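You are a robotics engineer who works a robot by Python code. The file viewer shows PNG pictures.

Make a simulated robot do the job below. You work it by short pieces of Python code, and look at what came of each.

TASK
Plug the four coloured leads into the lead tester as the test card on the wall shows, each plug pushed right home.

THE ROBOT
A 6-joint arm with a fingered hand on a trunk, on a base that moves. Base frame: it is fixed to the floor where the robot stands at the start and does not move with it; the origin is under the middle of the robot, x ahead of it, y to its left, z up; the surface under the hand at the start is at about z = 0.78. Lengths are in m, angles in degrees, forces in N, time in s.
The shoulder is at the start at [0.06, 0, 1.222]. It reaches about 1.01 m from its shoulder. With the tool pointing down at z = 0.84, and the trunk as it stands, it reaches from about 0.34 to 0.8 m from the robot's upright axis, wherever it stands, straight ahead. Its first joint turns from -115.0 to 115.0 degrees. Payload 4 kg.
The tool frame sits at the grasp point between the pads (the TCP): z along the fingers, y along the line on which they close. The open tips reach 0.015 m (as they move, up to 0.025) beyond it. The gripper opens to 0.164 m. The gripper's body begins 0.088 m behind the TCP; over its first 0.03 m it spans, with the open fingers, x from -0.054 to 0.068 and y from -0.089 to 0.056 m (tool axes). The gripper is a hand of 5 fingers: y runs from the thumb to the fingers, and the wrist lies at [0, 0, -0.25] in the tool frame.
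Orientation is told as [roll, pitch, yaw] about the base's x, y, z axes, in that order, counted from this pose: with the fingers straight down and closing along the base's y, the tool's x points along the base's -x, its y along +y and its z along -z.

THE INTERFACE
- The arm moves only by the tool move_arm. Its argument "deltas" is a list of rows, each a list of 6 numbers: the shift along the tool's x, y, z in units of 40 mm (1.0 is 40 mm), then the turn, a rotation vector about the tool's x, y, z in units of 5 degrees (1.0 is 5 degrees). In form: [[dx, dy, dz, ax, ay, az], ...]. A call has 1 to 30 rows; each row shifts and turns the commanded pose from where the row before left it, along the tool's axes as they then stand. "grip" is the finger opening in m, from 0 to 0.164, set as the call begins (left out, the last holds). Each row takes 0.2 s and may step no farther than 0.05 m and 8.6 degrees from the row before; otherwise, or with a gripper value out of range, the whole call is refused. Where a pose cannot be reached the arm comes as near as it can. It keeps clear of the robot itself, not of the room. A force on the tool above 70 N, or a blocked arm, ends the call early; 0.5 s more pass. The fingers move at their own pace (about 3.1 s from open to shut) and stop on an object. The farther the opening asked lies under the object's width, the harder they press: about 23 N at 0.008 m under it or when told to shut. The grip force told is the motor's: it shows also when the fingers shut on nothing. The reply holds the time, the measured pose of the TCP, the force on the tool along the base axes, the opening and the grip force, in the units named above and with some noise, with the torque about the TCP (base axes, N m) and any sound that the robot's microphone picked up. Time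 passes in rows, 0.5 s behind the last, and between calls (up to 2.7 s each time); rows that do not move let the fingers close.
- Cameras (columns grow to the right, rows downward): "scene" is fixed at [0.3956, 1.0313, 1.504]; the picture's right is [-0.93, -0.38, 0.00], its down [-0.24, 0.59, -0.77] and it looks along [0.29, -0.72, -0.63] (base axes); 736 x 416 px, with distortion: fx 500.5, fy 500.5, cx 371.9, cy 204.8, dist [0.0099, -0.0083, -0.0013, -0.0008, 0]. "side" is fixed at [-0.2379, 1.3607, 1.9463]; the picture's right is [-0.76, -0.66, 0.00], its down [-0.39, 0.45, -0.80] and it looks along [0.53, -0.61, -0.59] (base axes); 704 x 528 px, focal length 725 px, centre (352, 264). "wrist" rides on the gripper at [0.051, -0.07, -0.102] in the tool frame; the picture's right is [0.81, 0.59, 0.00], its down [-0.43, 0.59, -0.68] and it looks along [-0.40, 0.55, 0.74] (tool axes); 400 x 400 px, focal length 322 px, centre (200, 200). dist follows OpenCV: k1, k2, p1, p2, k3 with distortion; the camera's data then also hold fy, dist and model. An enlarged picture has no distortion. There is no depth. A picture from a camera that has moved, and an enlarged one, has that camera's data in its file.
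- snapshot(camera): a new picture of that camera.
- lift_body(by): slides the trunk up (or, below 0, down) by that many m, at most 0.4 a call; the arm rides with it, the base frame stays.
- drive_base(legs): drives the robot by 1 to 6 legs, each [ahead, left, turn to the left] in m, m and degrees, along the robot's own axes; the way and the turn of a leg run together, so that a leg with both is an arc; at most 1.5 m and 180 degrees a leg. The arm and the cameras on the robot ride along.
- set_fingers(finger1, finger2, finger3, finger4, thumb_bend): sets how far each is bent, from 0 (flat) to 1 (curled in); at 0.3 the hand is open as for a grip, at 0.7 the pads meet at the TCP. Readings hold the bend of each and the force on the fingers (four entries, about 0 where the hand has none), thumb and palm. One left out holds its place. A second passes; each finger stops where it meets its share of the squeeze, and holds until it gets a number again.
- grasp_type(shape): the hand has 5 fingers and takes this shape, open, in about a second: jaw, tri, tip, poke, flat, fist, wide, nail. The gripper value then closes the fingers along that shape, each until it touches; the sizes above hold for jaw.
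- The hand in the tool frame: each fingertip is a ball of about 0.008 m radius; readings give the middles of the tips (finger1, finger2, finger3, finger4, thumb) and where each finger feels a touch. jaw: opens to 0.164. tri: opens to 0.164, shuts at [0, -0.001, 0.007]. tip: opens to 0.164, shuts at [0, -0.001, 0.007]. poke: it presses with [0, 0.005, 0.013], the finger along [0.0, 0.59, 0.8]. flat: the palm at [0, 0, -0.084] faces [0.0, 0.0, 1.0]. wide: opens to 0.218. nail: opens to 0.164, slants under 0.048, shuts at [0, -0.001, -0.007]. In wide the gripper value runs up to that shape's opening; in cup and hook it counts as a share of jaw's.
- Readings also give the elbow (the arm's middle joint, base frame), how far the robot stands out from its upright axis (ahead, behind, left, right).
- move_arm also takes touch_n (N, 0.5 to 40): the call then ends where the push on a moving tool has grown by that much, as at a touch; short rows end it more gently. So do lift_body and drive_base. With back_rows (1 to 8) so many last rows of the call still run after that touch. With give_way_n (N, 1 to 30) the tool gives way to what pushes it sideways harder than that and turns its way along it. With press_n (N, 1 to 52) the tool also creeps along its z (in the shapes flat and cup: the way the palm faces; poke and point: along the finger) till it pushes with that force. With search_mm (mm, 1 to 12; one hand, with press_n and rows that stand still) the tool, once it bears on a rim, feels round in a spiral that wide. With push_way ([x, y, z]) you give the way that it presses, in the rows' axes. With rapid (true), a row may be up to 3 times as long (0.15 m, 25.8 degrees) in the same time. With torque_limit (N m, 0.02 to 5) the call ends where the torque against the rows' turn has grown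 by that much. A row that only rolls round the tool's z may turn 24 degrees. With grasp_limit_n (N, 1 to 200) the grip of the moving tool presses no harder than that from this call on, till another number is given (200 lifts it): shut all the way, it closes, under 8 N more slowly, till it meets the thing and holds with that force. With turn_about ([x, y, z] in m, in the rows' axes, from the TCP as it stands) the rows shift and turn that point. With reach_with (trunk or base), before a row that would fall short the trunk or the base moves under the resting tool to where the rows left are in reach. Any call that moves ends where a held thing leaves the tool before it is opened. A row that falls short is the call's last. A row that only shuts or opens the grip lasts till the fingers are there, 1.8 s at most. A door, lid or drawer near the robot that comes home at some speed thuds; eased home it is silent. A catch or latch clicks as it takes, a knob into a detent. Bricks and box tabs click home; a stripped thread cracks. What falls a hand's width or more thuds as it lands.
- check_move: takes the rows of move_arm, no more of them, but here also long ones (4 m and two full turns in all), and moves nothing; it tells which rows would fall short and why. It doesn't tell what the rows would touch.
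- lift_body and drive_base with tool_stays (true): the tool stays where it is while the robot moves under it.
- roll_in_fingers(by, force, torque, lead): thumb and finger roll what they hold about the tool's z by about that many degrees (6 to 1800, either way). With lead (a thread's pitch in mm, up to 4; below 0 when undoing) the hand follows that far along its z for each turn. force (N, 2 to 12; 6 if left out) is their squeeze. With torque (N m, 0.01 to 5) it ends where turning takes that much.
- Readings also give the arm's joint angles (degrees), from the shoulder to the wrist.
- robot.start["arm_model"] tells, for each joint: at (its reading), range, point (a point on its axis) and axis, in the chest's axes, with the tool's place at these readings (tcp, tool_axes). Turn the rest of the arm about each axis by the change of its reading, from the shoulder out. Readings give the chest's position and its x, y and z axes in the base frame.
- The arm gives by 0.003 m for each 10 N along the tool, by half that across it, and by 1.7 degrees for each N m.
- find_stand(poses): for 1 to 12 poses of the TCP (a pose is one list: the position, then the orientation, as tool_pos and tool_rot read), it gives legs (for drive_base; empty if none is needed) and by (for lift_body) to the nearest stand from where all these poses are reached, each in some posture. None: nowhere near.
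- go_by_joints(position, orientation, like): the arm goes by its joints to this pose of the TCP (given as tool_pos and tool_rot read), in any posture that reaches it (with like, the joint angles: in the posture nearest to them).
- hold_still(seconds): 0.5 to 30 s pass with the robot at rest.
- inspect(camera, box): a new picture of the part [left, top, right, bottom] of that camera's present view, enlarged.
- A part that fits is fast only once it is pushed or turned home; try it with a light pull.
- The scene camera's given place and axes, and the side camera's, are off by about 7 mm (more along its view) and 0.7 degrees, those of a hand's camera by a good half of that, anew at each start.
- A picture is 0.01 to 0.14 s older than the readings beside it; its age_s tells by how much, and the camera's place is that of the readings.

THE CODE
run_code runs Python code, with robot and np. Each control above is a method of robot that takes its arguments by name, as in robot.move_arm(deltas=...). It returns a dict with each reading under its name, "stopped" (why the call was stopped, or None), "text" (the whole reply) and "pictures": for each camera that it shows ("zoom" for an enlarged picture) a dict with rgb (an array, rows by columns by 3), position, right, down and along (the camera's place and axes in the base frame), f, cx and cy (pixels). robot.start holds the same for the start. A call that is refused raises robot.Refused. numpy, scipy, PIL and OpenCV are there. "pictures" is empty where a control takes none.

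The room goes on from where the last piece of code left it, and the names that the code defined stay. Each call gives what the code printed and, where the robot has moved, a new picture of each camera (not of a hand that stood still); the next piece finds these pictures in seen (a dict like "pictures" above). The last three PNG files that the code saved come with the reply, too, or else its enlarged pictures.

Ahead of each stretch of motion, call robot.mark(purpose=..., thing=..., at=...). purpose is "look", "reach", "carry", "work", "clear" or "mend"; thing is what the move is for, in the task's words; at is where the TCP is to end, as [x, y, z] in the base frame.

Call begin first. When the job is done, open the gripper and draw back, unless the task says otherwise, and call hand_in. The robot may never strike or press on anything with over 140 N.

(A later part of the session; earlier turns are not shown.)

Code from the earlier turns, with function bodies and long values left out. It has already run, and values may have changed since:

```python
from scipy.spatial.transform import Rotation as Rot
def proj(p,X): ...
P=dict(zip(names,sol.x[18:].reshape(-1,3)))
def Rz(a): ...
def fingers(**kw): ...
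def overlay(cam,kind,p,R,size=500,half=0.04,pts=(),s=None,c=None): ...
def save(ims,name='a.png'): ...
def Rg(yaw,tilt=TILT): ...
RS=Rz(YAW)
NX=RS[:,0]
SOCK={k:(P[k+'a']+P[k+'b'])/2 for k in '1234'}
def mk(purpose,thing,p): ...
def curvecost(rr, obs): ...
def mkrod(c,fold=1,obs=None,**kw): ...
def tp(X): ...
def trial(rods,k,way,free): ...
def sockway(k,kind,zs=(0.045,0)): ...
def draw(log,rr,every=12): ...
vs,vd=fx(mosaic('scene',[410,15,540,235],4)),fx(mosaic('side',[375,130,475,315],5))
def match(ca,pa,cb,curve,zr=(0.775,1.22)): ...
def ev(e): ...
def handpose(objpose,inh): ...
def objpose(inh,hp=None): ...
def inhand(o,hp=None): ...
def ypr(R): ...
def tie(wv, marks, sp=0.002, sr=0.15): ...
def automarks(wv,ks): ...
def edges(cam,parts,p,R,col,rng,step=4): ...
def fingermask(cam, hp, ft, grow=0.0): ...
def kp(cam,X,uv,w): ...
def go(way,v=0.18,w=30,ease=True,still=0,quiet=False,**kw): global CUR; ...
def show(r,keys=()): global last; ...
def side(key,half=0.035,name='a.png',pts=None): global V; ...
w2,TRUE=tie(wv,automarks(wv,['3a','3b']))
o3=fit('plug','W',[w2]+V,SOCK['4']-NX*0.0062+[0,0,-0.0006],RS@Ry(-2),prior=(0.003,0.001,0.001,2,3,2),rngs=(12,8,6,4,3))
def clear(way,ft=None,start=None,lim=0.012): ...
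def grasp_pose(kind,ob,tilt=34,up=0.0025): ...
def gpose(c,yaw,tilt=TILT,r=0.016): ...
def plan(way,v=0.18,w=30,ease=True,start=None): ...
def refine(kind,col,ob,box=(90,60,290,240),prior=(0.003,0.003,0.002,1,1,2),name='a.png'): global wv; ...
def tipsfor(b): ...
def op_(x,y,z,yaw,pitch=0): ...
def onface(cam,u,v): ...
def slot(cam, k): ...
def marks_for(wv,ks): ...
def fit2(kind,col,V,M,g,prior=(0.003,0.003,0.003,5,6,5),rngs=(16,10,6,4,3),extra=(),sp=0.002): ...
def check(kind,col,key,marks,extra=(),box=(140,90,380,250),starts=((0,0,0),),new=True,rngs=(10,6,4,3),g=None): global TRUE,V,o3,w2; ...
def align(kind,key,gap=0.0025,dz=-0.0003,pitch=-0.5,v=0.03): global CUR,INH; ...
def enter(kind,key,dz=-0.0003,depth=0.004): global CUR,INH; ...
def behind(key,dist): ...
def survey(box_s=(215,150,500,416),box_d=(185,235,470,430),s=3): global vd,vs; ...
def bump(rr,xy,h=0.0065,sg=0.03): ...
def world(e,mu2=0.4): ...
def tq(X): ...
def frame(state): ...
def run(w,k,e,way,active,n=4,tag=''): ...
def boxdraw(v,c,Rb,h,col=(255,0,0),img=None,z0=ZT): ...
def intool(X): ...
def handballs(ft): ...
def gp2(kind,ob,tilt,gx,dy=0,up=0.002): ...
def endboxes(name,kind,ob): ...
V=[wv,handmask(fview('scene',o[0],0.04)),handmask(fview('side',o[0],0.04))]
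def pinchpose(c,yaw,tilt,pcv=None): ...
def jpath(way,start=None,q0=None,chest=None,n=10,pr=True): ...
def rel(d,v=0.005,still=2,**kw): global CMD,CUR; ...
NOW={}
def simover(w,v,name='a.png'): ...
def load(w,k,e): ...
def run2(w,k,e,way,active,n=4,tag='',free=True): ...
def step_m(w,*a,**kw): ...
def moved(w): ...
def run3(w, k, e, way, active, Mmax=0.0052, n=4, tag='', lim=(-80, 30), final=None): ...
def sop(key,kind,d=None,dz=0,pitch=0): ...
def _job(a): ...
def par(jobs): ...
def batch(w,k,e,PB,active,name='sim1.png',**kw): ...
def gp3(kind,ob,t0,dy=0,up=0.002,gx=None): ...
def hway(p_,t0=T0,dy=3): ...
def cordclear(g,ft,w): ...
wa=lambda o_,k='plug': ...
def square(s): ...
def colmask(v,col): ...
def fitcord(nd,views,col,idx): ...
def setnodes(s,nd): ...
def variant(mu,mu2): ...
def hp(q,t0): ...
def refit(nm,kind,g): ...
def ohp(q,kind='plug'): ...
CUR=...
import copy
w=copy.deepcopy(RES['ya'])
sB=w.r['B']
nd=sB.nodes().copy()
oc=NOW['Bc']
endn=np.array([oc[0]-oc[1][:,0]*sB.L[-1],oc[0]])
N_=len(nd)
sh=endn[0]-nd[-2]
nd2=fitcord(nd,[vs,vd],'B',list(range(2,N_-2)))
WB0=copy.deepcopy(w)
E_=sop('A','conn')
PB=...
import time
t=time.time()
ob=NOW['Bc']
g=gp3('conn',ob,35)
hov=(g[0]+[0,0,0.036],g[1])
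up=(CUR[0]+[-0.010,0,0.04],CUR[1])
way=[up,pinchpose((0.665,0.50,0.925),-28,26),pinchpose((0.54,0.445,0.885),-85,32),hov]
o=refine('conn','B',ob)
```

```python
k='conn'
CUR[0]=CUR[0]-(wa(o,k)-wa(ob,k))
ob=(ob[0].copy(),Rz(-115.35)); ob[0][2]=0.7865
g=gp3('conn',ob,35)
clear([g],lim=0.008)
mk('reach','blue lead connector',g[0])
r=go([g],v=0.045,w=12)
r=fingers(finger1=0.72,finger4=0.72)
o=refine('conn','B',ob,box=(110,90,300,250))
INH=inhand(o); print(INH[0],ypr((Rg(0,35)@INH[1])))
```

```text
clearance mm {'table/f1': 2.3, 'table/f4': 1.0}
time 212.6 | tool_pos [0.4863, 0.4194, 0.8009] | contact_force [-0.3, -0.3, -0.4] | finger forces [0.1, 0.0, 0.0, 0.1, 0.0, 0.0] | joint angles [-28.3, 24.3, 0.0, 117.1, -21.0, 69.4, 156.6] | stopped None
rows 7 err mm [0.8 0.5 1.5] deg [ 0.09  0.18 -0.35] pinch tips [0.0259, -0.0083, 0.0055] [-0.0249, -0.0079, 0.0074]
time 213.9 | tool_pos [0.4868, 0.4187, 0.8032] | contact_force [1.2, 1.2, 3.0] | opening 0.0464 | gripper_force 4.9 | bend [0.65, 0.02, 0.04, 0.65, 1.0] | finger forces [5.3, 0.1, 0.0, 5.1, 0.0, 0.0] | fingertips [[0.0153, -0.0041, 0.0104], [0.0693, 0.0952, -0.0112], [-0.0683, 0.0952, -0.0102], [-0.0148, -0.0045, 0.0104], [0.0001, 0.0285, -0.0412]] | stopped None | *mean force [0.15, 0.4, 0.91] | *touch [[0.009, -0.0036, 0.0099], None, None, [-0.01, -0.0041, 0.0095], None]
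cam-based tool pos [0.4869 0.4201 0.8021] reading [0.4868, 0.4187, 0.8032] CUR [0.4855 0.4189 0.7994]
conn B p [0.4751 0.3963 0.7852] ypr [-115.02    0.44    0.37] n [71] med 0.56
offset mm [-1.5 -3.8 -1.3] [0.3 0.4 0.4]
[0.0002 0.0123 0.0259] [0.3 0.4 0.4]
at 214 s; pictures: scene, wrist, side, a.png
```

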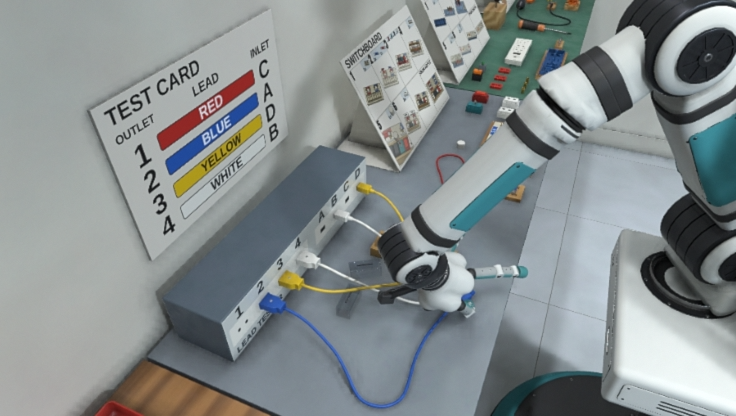

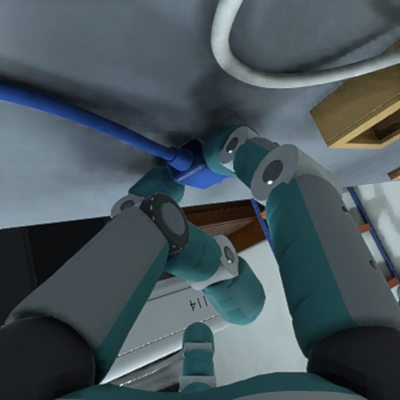

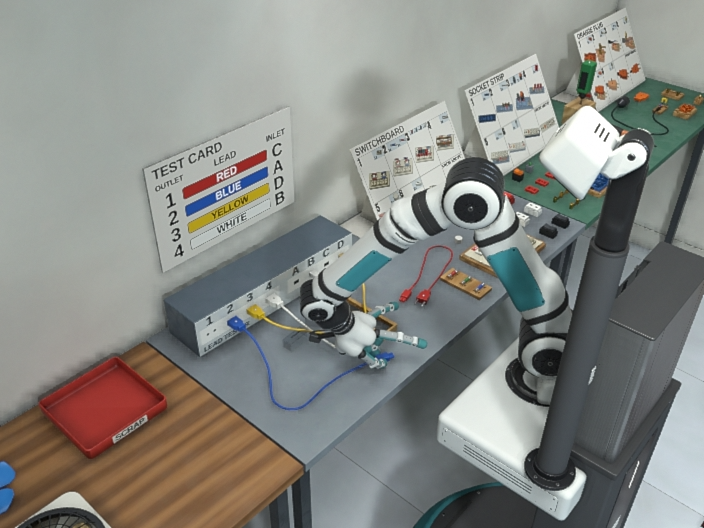

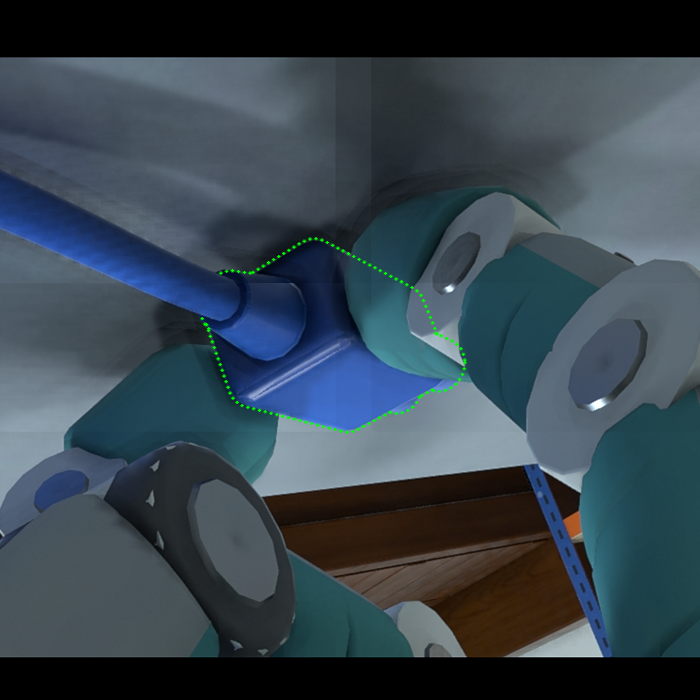

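```python
s0=wa(o,'conn'); print(s0)
E_=sop('A','conn',d=0.024,dz=0.001,pitch=-1)
PB={'a':[(0.485,0.414,0.803,-115,-2),(0.50,0.405,0.838,-93,-8),(0.56,0.392,0.856,-52,-12),(0.64,0.388,0.856,-22,-11),(0.70,0.388,0.844,-6,-5),E_]}
batch(WB0,'B','conn',PB,['B','W','Y'],Mmax=0.0042)
way=[ohp(q,'conn') for q in PB['a']]
Q=jpath(way,n=12); clear(way)
p,R=CUR[0].copy(),CUR[1]
for i,row in enumerate(plan(way,0.1,20,False)):
    p=p+R@np.array(row[:3])*0.04; R=R@Rot.from_rotvec(np.radians(np.array(row[3:])*5)).as_matrix()
    c=cordclear((p,R),last['fingertips'],WB0); c={a:b for a,b in c.items() if a[0]!='B'}
    if c: print(i,np.round(p,3),c)
```

```text
[0.484  0.4154 0.7853]
a 12s moved {'cov1': (np.float64(1.0), -5.2)} end load [ 0.5 -3.5 -8.3]
    slip[max torque]: 0[ 0 -2  0] 0[ 1 -2 -4] 0[ 1 -3 -8] 0[ 0 -4 -9] 0[ 0 -4 -9] 0[ 1 -4 -9]
[-29  24 117 -21  71 157] 
[-31  22 116 -26  75 153] 
[-34  20 118 -32  75 149] 
[-36  18 122 -38  72 144] 
[-37  15 125 -45  68 140] 
[-37  12 129 -53  63 136] 
[-36  10 133 -61  57 133] 
[-32   7 136 -70  49 129] 
[-27   6 137 -80  40 125] 
[-21   6 136 -90  29 122] 
[-14  10 131 -89  17 108] 
[ -9  18 119 -46  11  55] 
clearance mm {'table/f1': 4.9, 'table/f4': 5.0}
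at 214 s; pictures: sim1.png
```

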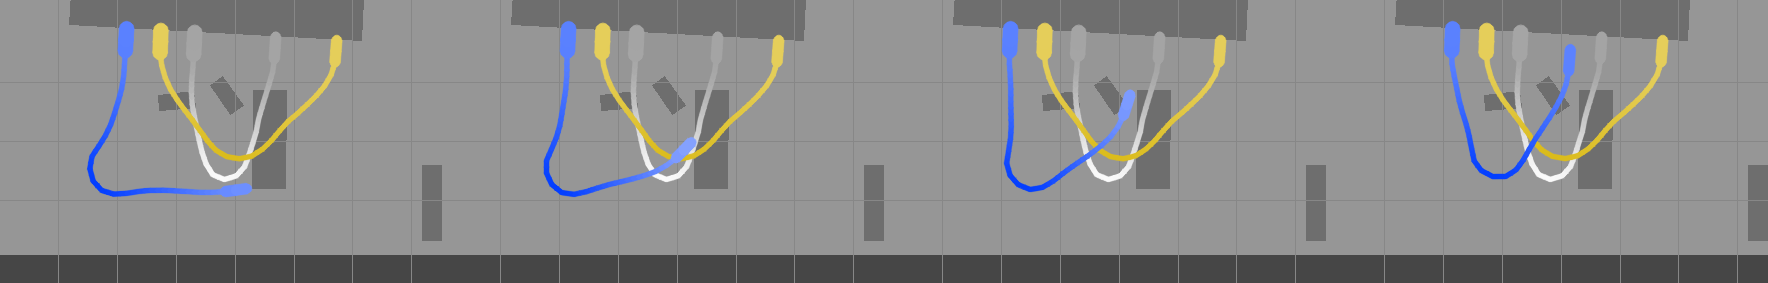

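```python
Pth=[(0.485,0.414,0.803,-115,-2),(0.50,0.405,0.838,-93,-7),(0.56,0.392,0.854,-52,-10),(0.64,0.388,0.853,-22,-8),(0.70,0.388,0.842,-6,-3),E_]
way=[ohp(q,'conn') for q in Pth]
Q=jpath(way,n=8)
mk('carry','blue lead connector to inlet A',way[-1][0])
r=fingers(finger1=0.72,finger4=0.72)
r=go(way,v=0.10,w=26)
print(marks_for.__doc__); print(list(P.keys()))
check('conn','B','A',['A'])
```

```text
[-29  24 117 -21  71 157] 
[-32  20 118 -30  74 150] 
[-35  17 123 -39  70 143] 
[-36  12 128 -50  63 136] 
[-34   8 134 -62  53 130] 
[-27   6 136 -74  39 121] 
[-17   8 133 -82  22 108] 
[ -9  18 119 -46  11  55] 
time 214.8 | tool_pos [0.4877, 0.4184, 0.8014] | contact_force [-0.8, -0.4, 0.9] | opening 0.0446 | gripper_force 7.4 | bend [0.65, 0.02, 0.04, 0.65, 1.0] | finger forces [7.2, 0.0, 0.0, 7.3, 0.1, 0.0] | fingertips [[0.0153, -0.0025, 0.009], [0.0693, 0.0952, -0.0112], [-0.0683, 0.0952, -0.0102], [-0.0149, -0.0023, 0.0092], [-0.0003, 0.0279, -0.0395]] | stopped None | *mean force [0.01, 0.2, 1.0] | *touch [[0.0088, -0.0013, 0.0088], None, None, [-0.0105, -0.0032, 0.0083], None]
time 220.6 | tool_pos [0.7331, 0.3875, 0.8513] | contact_force [0.0, -0.2, 0.3] | finger forces [7.3, 0.1, 0.1, 7.3, 0.1, 0.1] | joint angles [-8.8, 17.3, 0.0, 119.2, -45.4, 10.5, 54.7] | stopped None | *touch [[0.0089, -0.0035, 0.0092], None, None, [-0.0094, -0.0032, 0.0084], None]
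rows 27 err mm [1.  1.  2.6] deg [ 0.14 -0.27 -0.14] pinch tips [0.0153, -0.0025, 0.009] [-0.0152, -0.0043, 0.009]
None
['1a', '1b', '2a', '2b', '3a', '3b', '4a', '4b', 'A', 'B', 'C', 'D', 'Ys', 'Bs', 'Ws', 'Rs', 'f1', 'f2', 'f3', 'f4', 't_f3', 't_f2', 't_f4', 't_br', 't_bl', 'tl', 'tr', 'fb', 'caps', 'sgs']
cam-based tool pos [0.7338 0.386  0.8514] reading [0.7331, 0.3875, 0.8513] CUR [0.7325 0.3869 0.8497]
mark bad A [ 0.0158 -0.006   0.011  -0.0072]
(0, 0, 0) tip rel mm [-10.5  -0.7   2.6] [-3.3 -2.8  2.3] inl 139 [68, 46, 35] hand [-1.2  1.4 -0.6]
at 221 s; pictures: scene, wrist, side, a.png
```

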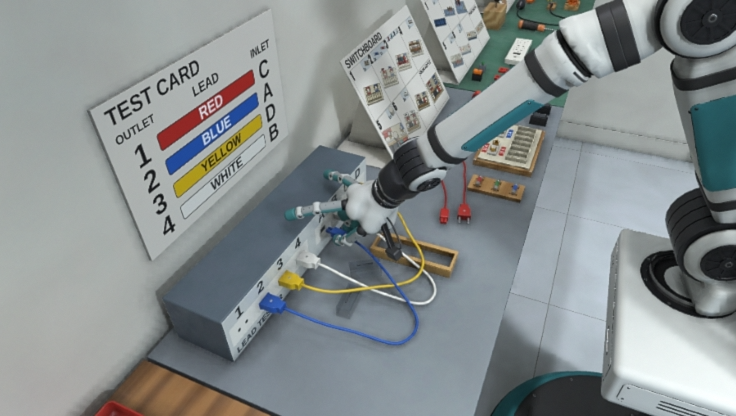

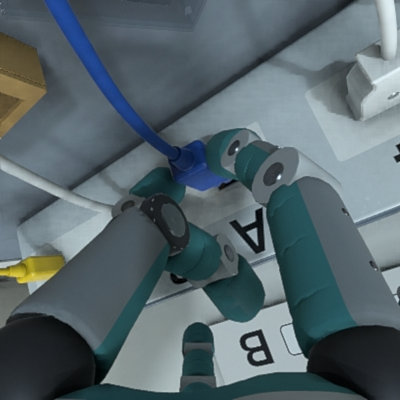

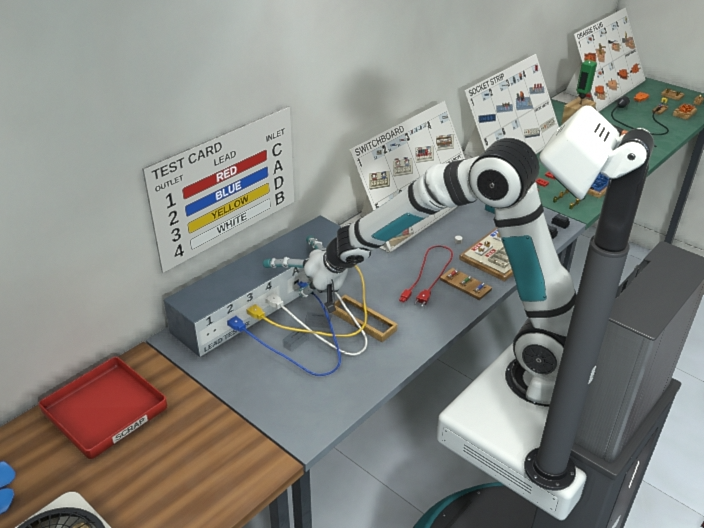

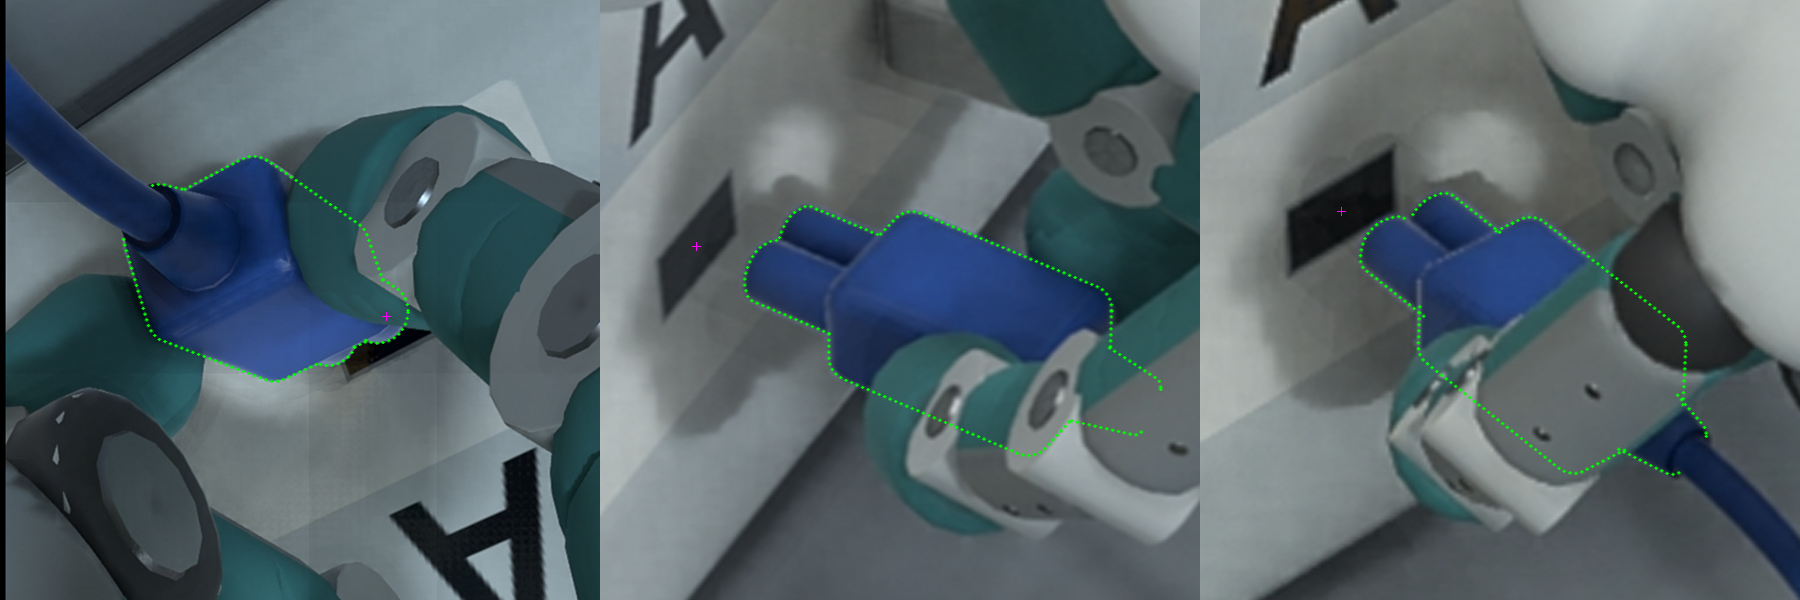

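```python
def slotpts(key,hw=0.0085,hh=0.0045):
    return [SOCK[key]+RS@np.array([0,a*hw,b*hh]) for a in(-1,1) for b in(-1,1)]
save([overlay(c,'conn',*o3,size=600,pts=slotpts('A'),half=0.02,c=SOCK['A']) for c in [w2]+V[1:]])
```

```text
at 221 s; pictures: a.png
```

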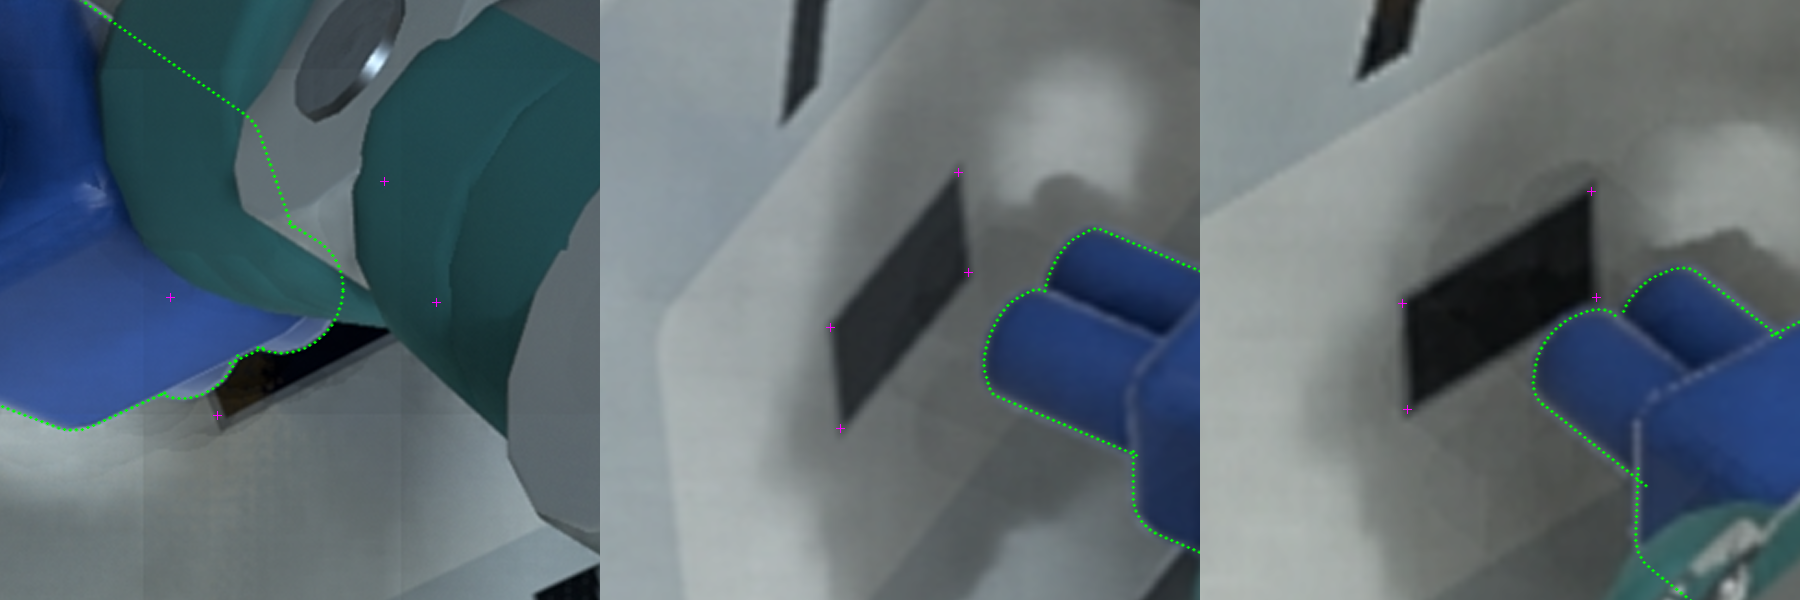

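```python
_mf=marks_for
def marks_for(wv,ks):
    return _mf(wv,[k for k in ks if isinstance(k,str)])+[k for k in ks if not isinstance(k,str)]
X=SOCK['A']+RS@np.array([0,-0.00815,0.0045]); 
dist=np.linalg.norm(SOCK['A']-w2['position']); sc=(2*0.02*w2['f']/dist)/600
uv=np.array(proj(w2,SOCK['A']+RS@np.array([0,-0.0085,0.0045])))+np.array([6,5])*sc
print(sc,uv)
check('conn','B','A',[(X,uv,1/1.0)],new=False,g=o3)
mk('carry','blue lead connector to inlet A',behind('A',0.036)[0])
r=align('conn','A',pitch=0,dz=0)
check('conn','B','A',[])
```

```text
0.45500257104043945 [317.6399 401.9935]
(0, 0, 0) tip rel mm [-10.2  -1.    2.2] [-3.4 -2.7  2.4] inl 140 [68, 46, 34] hand [-0.9  1.2 -1. ]
clearance mm {'connB/f4': 5.2, 'tester/f4': 6.5, 'tester/th': 4.8, 'tester/f1': 7.9}
time 221.8 | tool_pos [0.742, 0.3857, 0.8517] | contact_force [-0.9, 0.7, -0.5] | finger forces [7.4, 0.0, 0.1, 7.2, 0.0, 0.1] | joint angles [-8.2, 18.8, 0.0, 115.8, -29.0, 13.6, 33.5] | stopped None | *touch [[0.0089, -0.0028, 0.009], None, None, [-0.0098, -0.0028, 0.0093], None]
rows 5 err mm [ 2.1 -1.2  3.3] deg [-0.17 -0.33 -0.02] pinch tips [0.0153, -0.0025, 0.009] [-0.0152, -0.0043, 0.009]
cam-based tool pos [0.7407 0.3849 0.8514] reading [0.742, 0.3857, 0.8517] CUR [0.7399 0.3869 0.8484]
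(0, 0, 0) tip rel mm [-1.9 -0.   0.2] [ 0.  -0.3 -0.4] inl 131 [67, 46, 33] hand [-0.2  0.3  0.4]
at 222 s; pictures: scene, wrist, side, a.png
```

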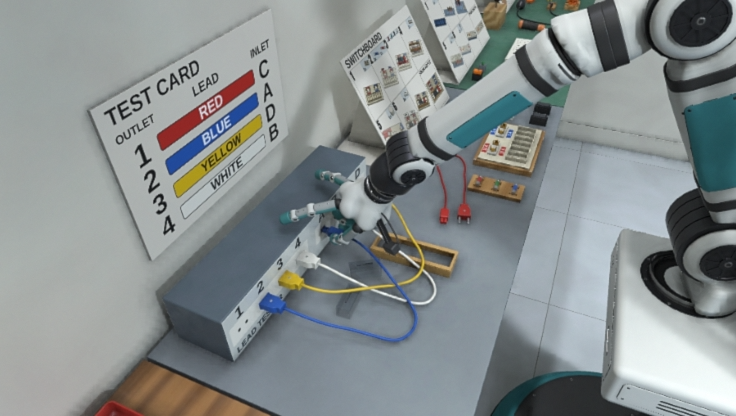

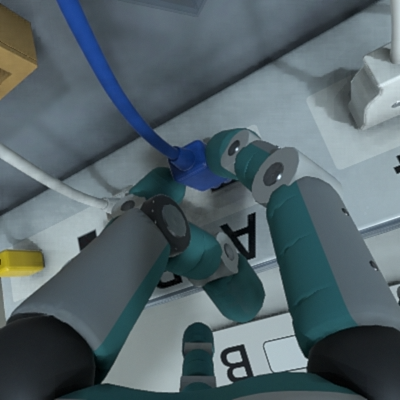

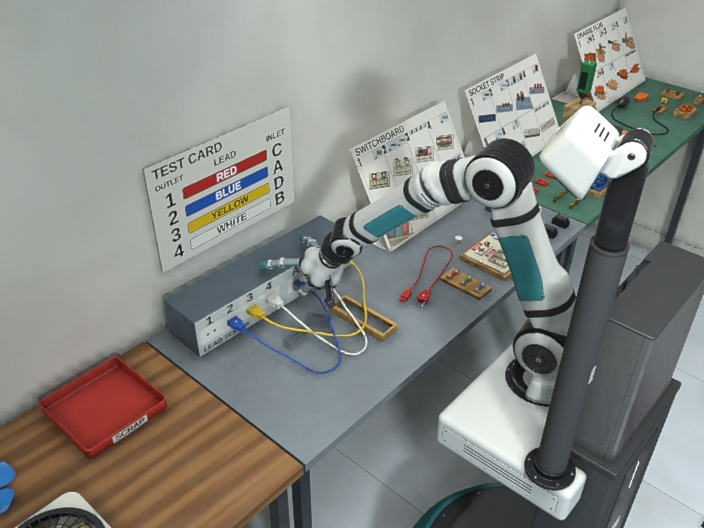

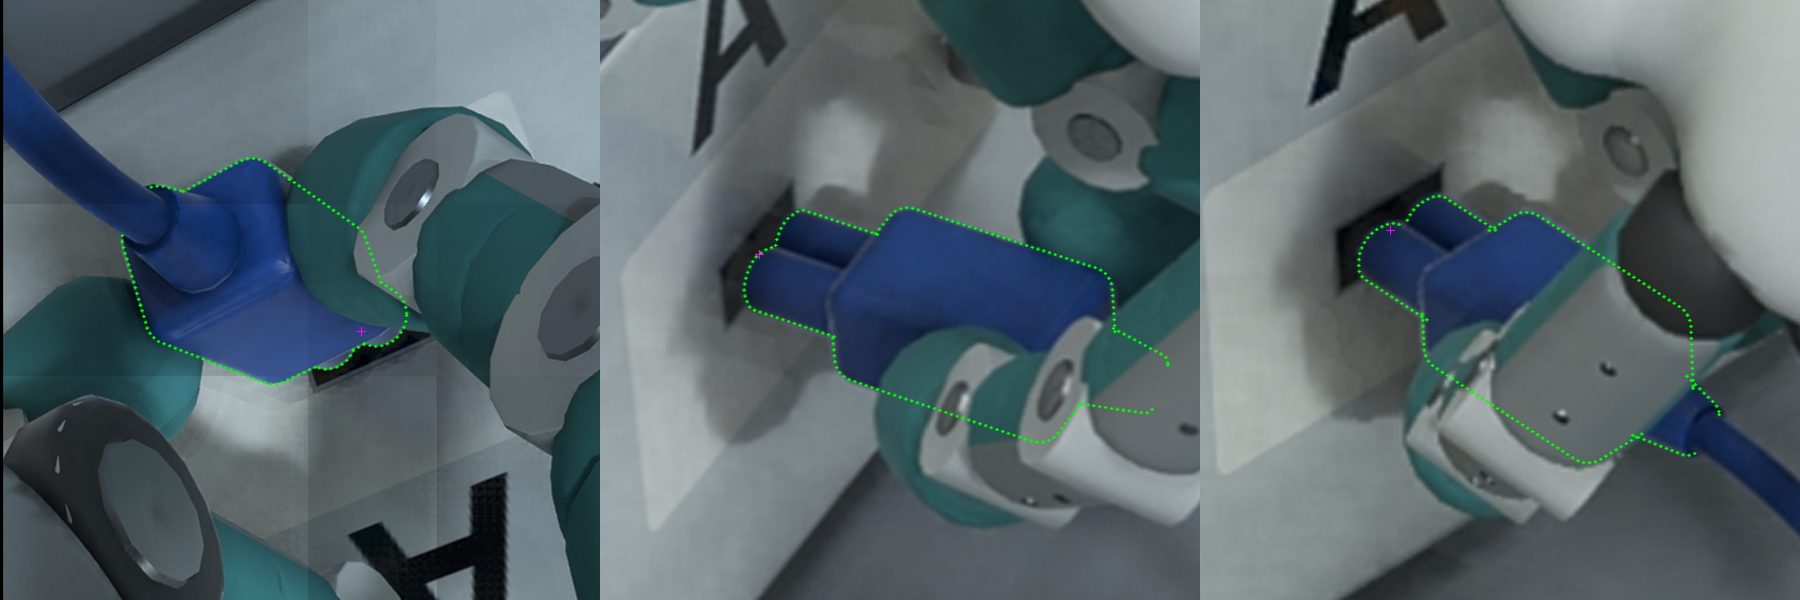

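```python
mk('work','push blue connector into inlet A',CUR[0]+NX*0.016)
r=enter('conn','A',dz=0,depth=0.0085)
print(r['text'][:600])
check('conn','B','A',[])
```

```text
time 223.6 | tool_pos [0.7473, 0.3846, 0.85] | contact_force [0.0, 0.9, -0.2] | finger forces [7.1, 0.0, 0.0, 6.6, 0.0, 0.0] | joint angles [-8.1, 19.7, 0.0, 114.5, -27.8, 13.9, 32.3] | stopped stopped in row 6: the force on the tool changed by as much as was asked; the commanded pose now lies on the row's line, as far along as the tool got | *touch [[0.009, -0.0026, 0.0083], None, None, [-0.0104, -0.0041, 0.0086], None]
rows 6 err mm [-2.8 -2.1  1.4] deg [ 0.03 -0.13  0.17] pinch tips [0.0153, -0.0025, 0.009] [-0.0152, -0.0043, 0.009]
time: 223.6
tool_pos: [0.7473, 0.3846, 0.85]
tool_rot: [33.8, -2.5, -89.9]
contact_force: [0.0, 0.9, -0.2]
moment: [0.02, 0.01, 0.04]
opening: 0.0444
gripper_force: 7.0
shape: fingers
bend: [0.65, 0.02, 0.04, 0.65, 1.0]
finger forces: [7.1, 0.0, 0.0, 6.6, 0.0, 0.0]
fingertips: [[0.0153, -0.0025, 0.009], [0.0693, 0.0952, -0.0112], [-0.0683, 0.0952, -0.0102], [-0.0152, -0.0043, 0.009], [-0.0003, 0.0279, -0.0395]]
touch: [[0.009, -0.0026, 0.0083], -, -, [-0.0104, -0.0041, 0.0086], -]
joint angles: [-8.1, 19.7, 0.0, 114.5, -27.8, 13.9, 32.3]
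elbow: [0.2955, 0.349, 1.3096]
joints allow a turn about
cam-based tool pos [0.7473 0.3848 0.8506] reading [0.7473, 0.3846, 0.85] CUR [0.7449 0.3861 0.8471]
(0, 0, 0) tip rel mm [ 2.  -1.3 -1.4] [-2.   0.5 -0.6] inl 76 [64, 33, 26] hand [-0.4  0.2  0.2]
at 224 s; pictures: scene, wrist, side, a.png
```

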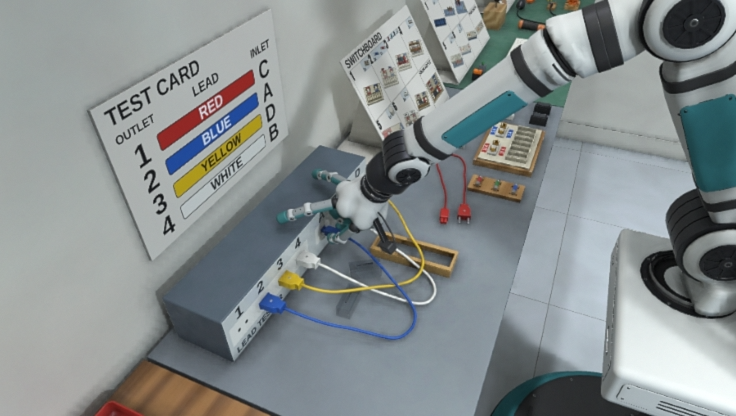

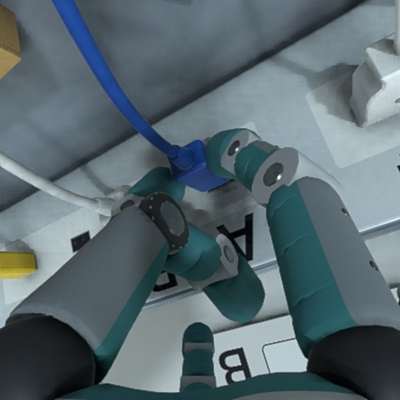

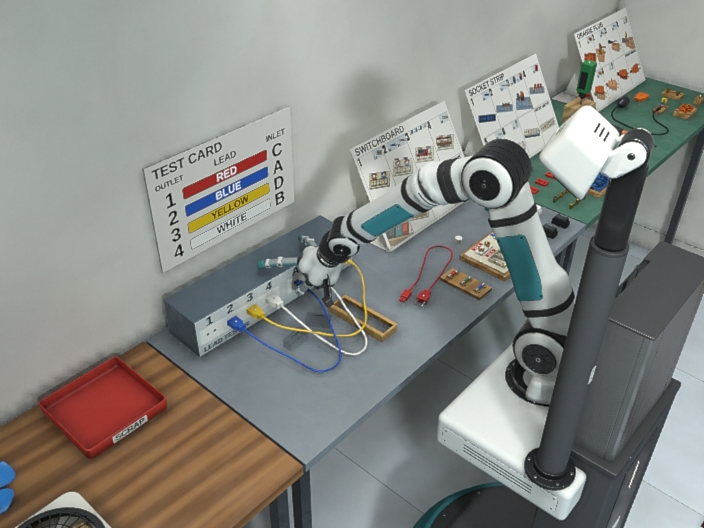

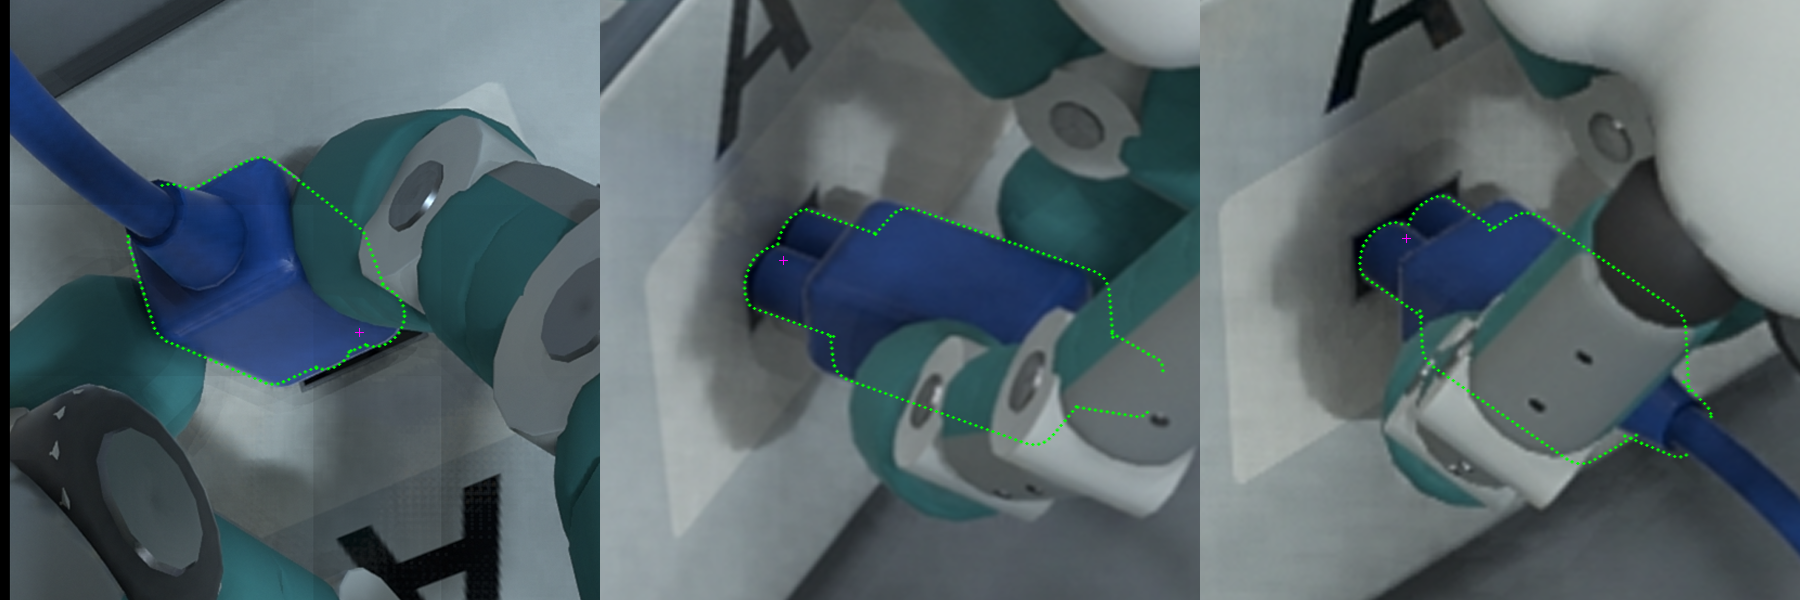

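```python
CMD=[CUR[0].copy(),CUR[1]]
r=rel([0.009,0,0.0015],v=0.010,touch_n=14)
side('A')
```

```text
time 225.2 | tool_pos [0.7547, 0.3853, 0.8521] | contact_force [-7.9, 1.1, 0.7] | finger forces [9.3, 0.0, 0.0, 8.8, 0.0, 0.0] | joint angles [-8.0, 20.6, 0.0, 112.8, -25.6, 15.0, 29.9] | stopped None | *mean force [-8.65, 1.29, 1.31] | *touch [[0.01, -0.0054, 0.0102], None, None, [-0.0086, -0.0063, 0.0101], None]
rows 7 err mm [ 0.8 -0.3  3.5] deg [-0.07  0.07 -0.04] pinch tips [0.0148, -0.0052, 0.0098] [-0.0151, -0.0065, 0.0097]
[] F socket axes [-8.7  0.8  1.3]
cam-based tool pos [0.7544 0.3841 0.8536] reading [0.7547, 0.3853, 0.8521] CUR [0.7539 0.3856 0.8486]
at 225 s; pictures: scene, wrist, side, a.png, b.png
```

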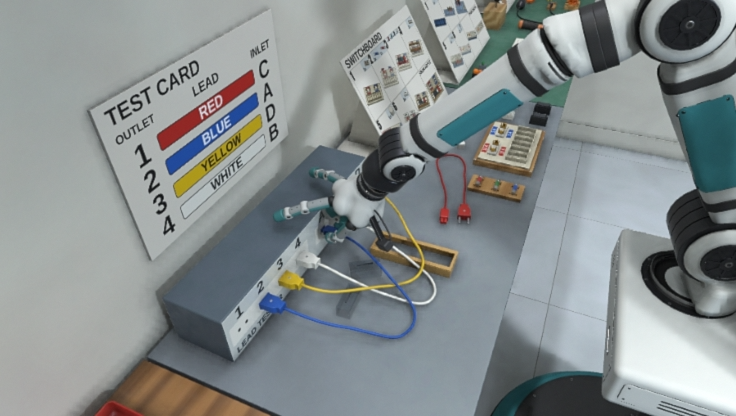

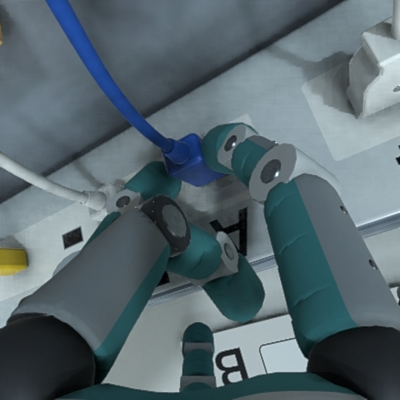

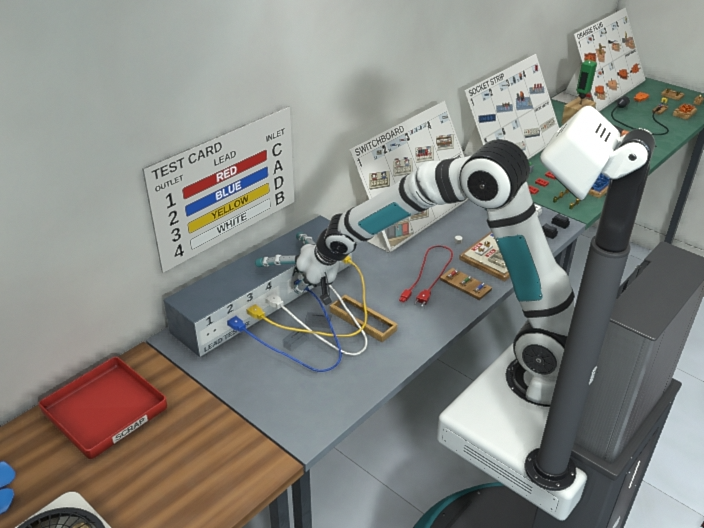

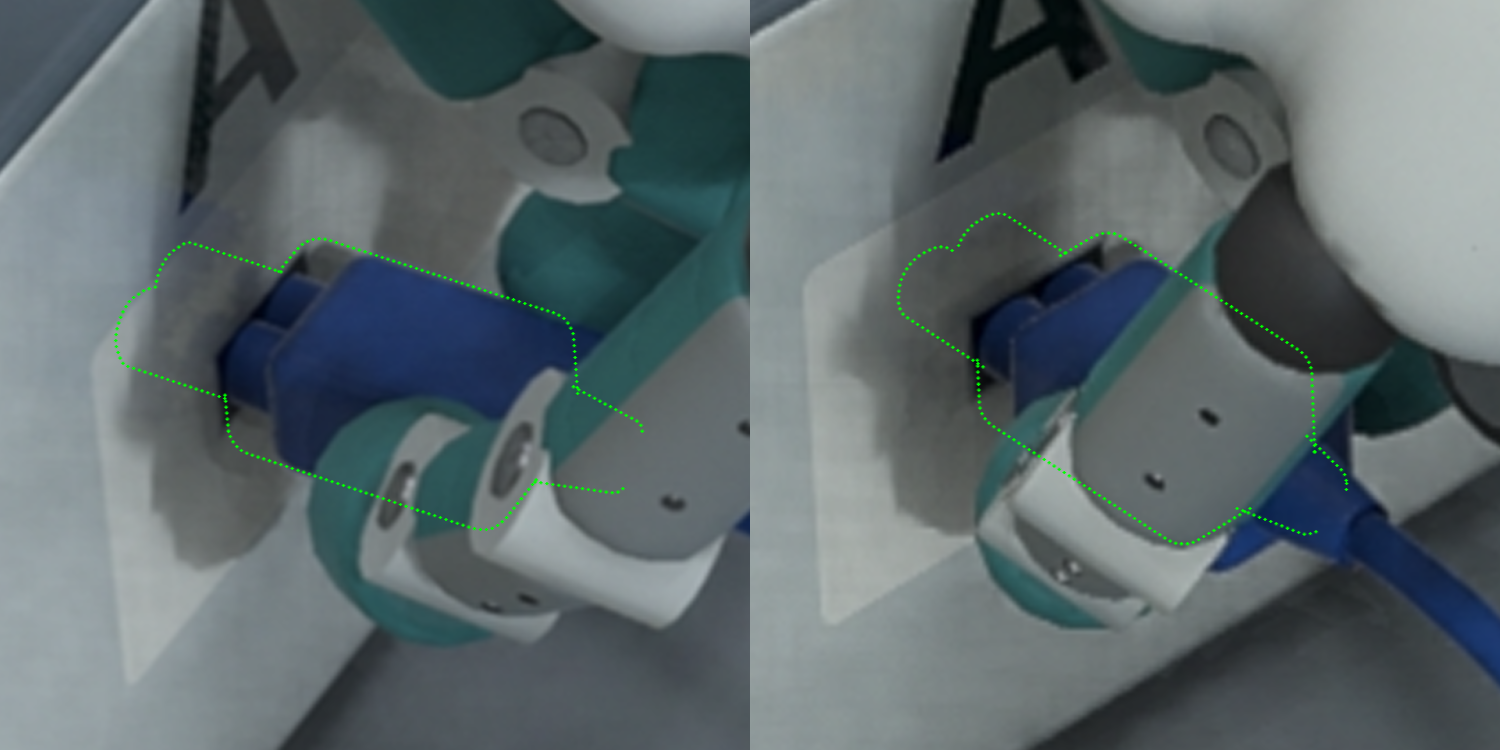

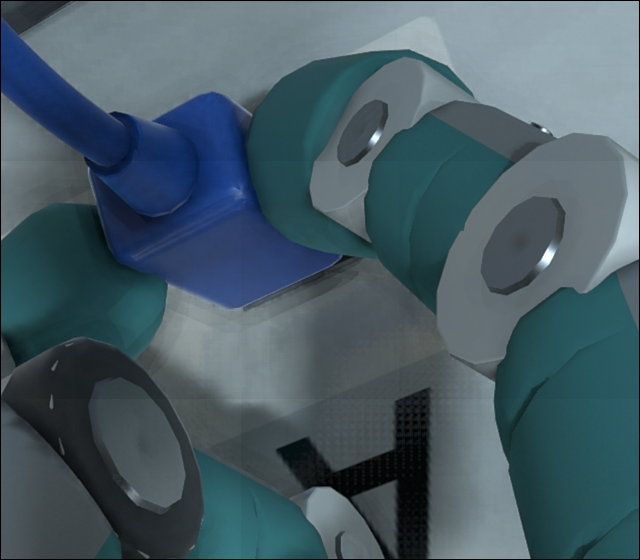

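```python
r=rel([0.012,0,0.003],v=0.010,touch_n=16)
side('A')
```

```text
time 227.3 | tool_pos [0.7679, 0.3844, 0.8543] | contact_force [-7.5, 0.5, -0.3] | finger forces [8.0, 0.0, 0.0, 8.1, 0.0, 0.0] | joint angles [-7.7, 21.9, 0.0, 110.3, -23.5, 16.0, 27.6] | stopped None | *mean force [-7.61, 0.77, -0.16] | *touch [[0.0105, -0.0057, 0.0099], None, None, [-0.0097, -0.0081, 0.0092], None]
rows 9 err mm [ 2.  -0.6  2.7] deg [-0.07  0.07 -0.14] pinch tips [0.014, -0.0057, 0.0089] [-0.0135, -0.0083, 0.0083]
[] F socket axes [-7.6  0.4 -0.2]
cam-based tool pos [0.7677 0.3844 0.8539] reading [0.7679, 0.3844, 0.8543] CUR [0.7659 0.385  0.8516]
at 227 s; pictures: scene, wrist, side, a.png, b.png
```

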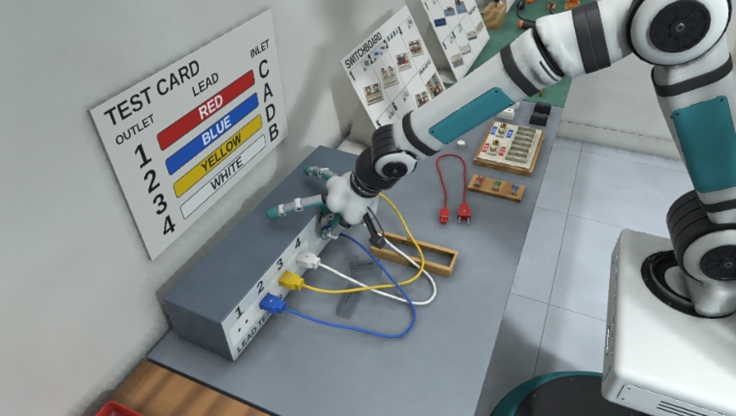

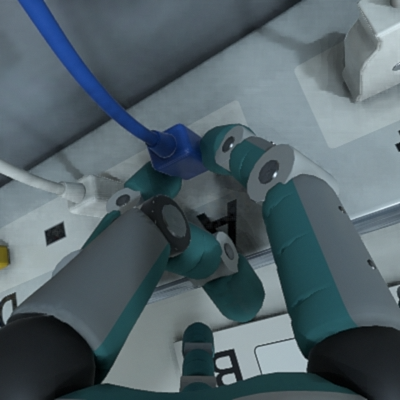

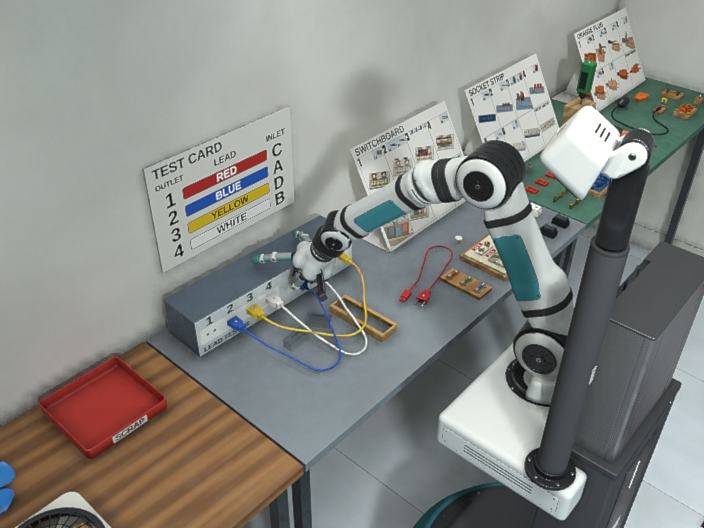

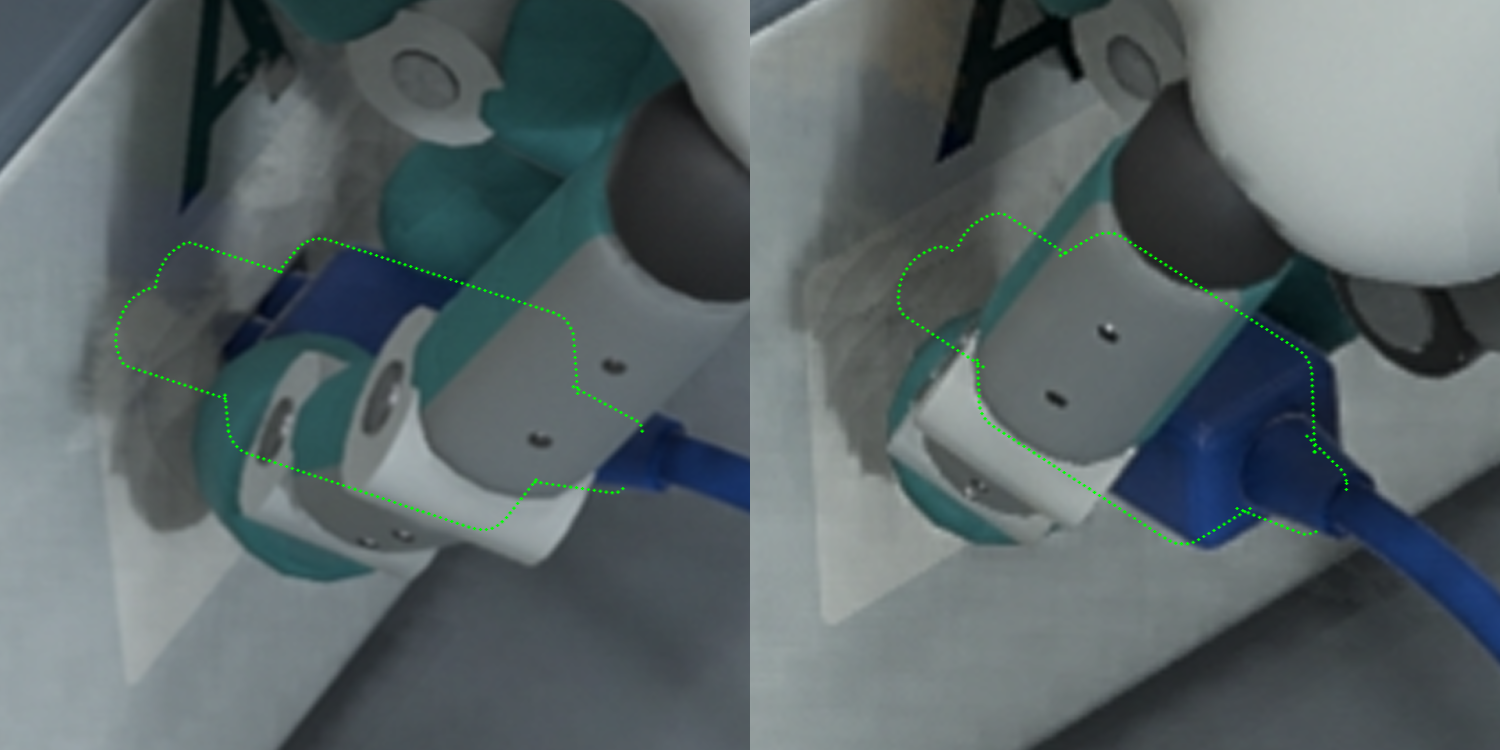

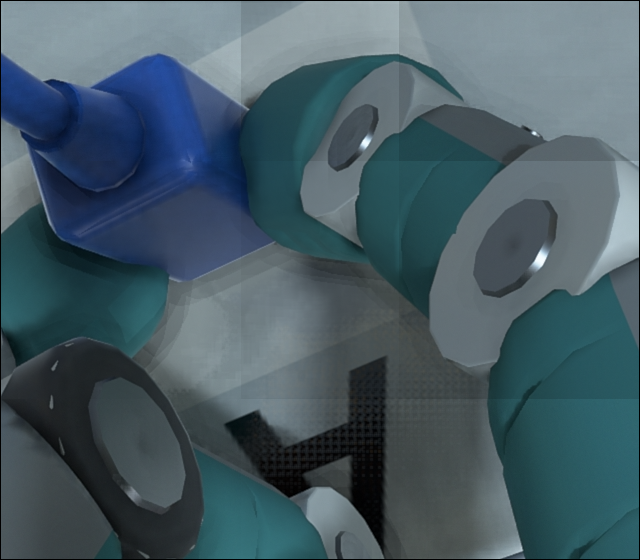

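```python
r=rel([-0.005,0,-0.001],v=0.02,still=0)
r=fingers(finger1=0.612,finger4=0.612)
R_=Rg(-3.1,33); c=SOCK['A']-NX*0.0445+[0,0,-0.0003]; g=(c-R_@np.array([0,-0.0035,0.0095]),R_)
clear([g],lim=0.008); print(g[0],CUR[0])
r=go([g],v=0.05,w=12)
r=fingers(finger1=0.70,finger4=0.70)
side('A')
```

```text
time 227.8 | tool_pos [0.7655, 0.3843, 0.8531] | contact_force [-2.1, -0.8, 0.3] | finger forces [6.5, 0.0, 0.0, 6.4, 0.0, 0.0] | joint angles [-7.8, 21.6, 0.0, 111.0, -24.3, 15.5, 28.6] | stopped None | *touch [[0.0097, -0.0042, 0.0093], None, None, [-0.0087, -0.0065, 0.0085], None]
rows 2 err mm [ 4.6 -0.9  2.5] deg [-0.07 -0.03 -0.04] pinch tips [0.0138, -0.0037, 0.0092] [-0.0143, -0.006, 0.009]
[] F socket axes [-2.1 -0.9  0.3]
time 229.1 | tool_pos [0.7656, 0.3836, 0.854] | contact_force [-0.2, -0.3, 0.0] | opening 0.0509 | gripper_force 0.0 | bend [0.61, 0.02, 0.04, 0.61, 1.0] | finger forces [0.1, 0.0, 0.0, 0.1, 0.1, 0.0] | fingertips [[0.0265, -0.0084, 0.0079], [0.0693, 0.0952, -0.0112], [-0.0683, 0.0952, -0.0102], [-0.0253, -0.0081, 0.0074], [0.0007, 0.0273, -0.0415]] | stopped None | *mean force [-0.47, 0.02, 0.02]
clearance mm {'connB/f4': -2.5}
[0.7346 0.3864 0.8434] [0.7609 0.3852 0.8506]
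time 230.6 | tool_pos [0.7392, 0.3865, 0.8479] | contact_force [-0.6, 0.2, -0.5] | finger forces [0.0, 0.0, 0.0, 0.0, 0.0, 0.0] | joint angles [-8.0, 19.0, 0.0, 115.7, -25.5, 13.9, 33.8] | stopped None
rows 5 err mm [4.6 0.1 4.5] deg [-0.11 -0.09  0.1 ] pinch tips [0.0249, -0.0078, 0.0061] [-0.0253, -0.0081, 0.0074]
time 231.9 | tool_pos [0.7387, 0.386, 0.848] | contact_force [-4.0, 0.8, 1.2] | opening 0.0449 | gripper_force 2.9 | bend [0.68, 0.02, 0.04, 0.67, 1.0] | finger forces [3.1, 0.1, 0.1, 3.5, 0.0, 0.0] | fingertips [[0.0097, -0.0032, 0.0081], [0.0693, 0.0952, -0.0112], [-0.0683, 0.0952, -0.0102], [-0.0095, -0.0036, 0.0095], [0.0006, 0.0279, -0.0417]] | stopped None | *mean force [-0.74, 0.05, 0.09] | *touch [[0.0058, -0.0026, 0.0097], None, None, [-0.0064, -0.0019, 0.0109], None]
cam-based tool pos [0.7391 0.3856 0.8473] reading [0.7387, 0.386, 0.848] CUR [0.7346 0.3864 0.8434]
at 232 s; pictures: scene, wrist, side, a.png, b.png
```

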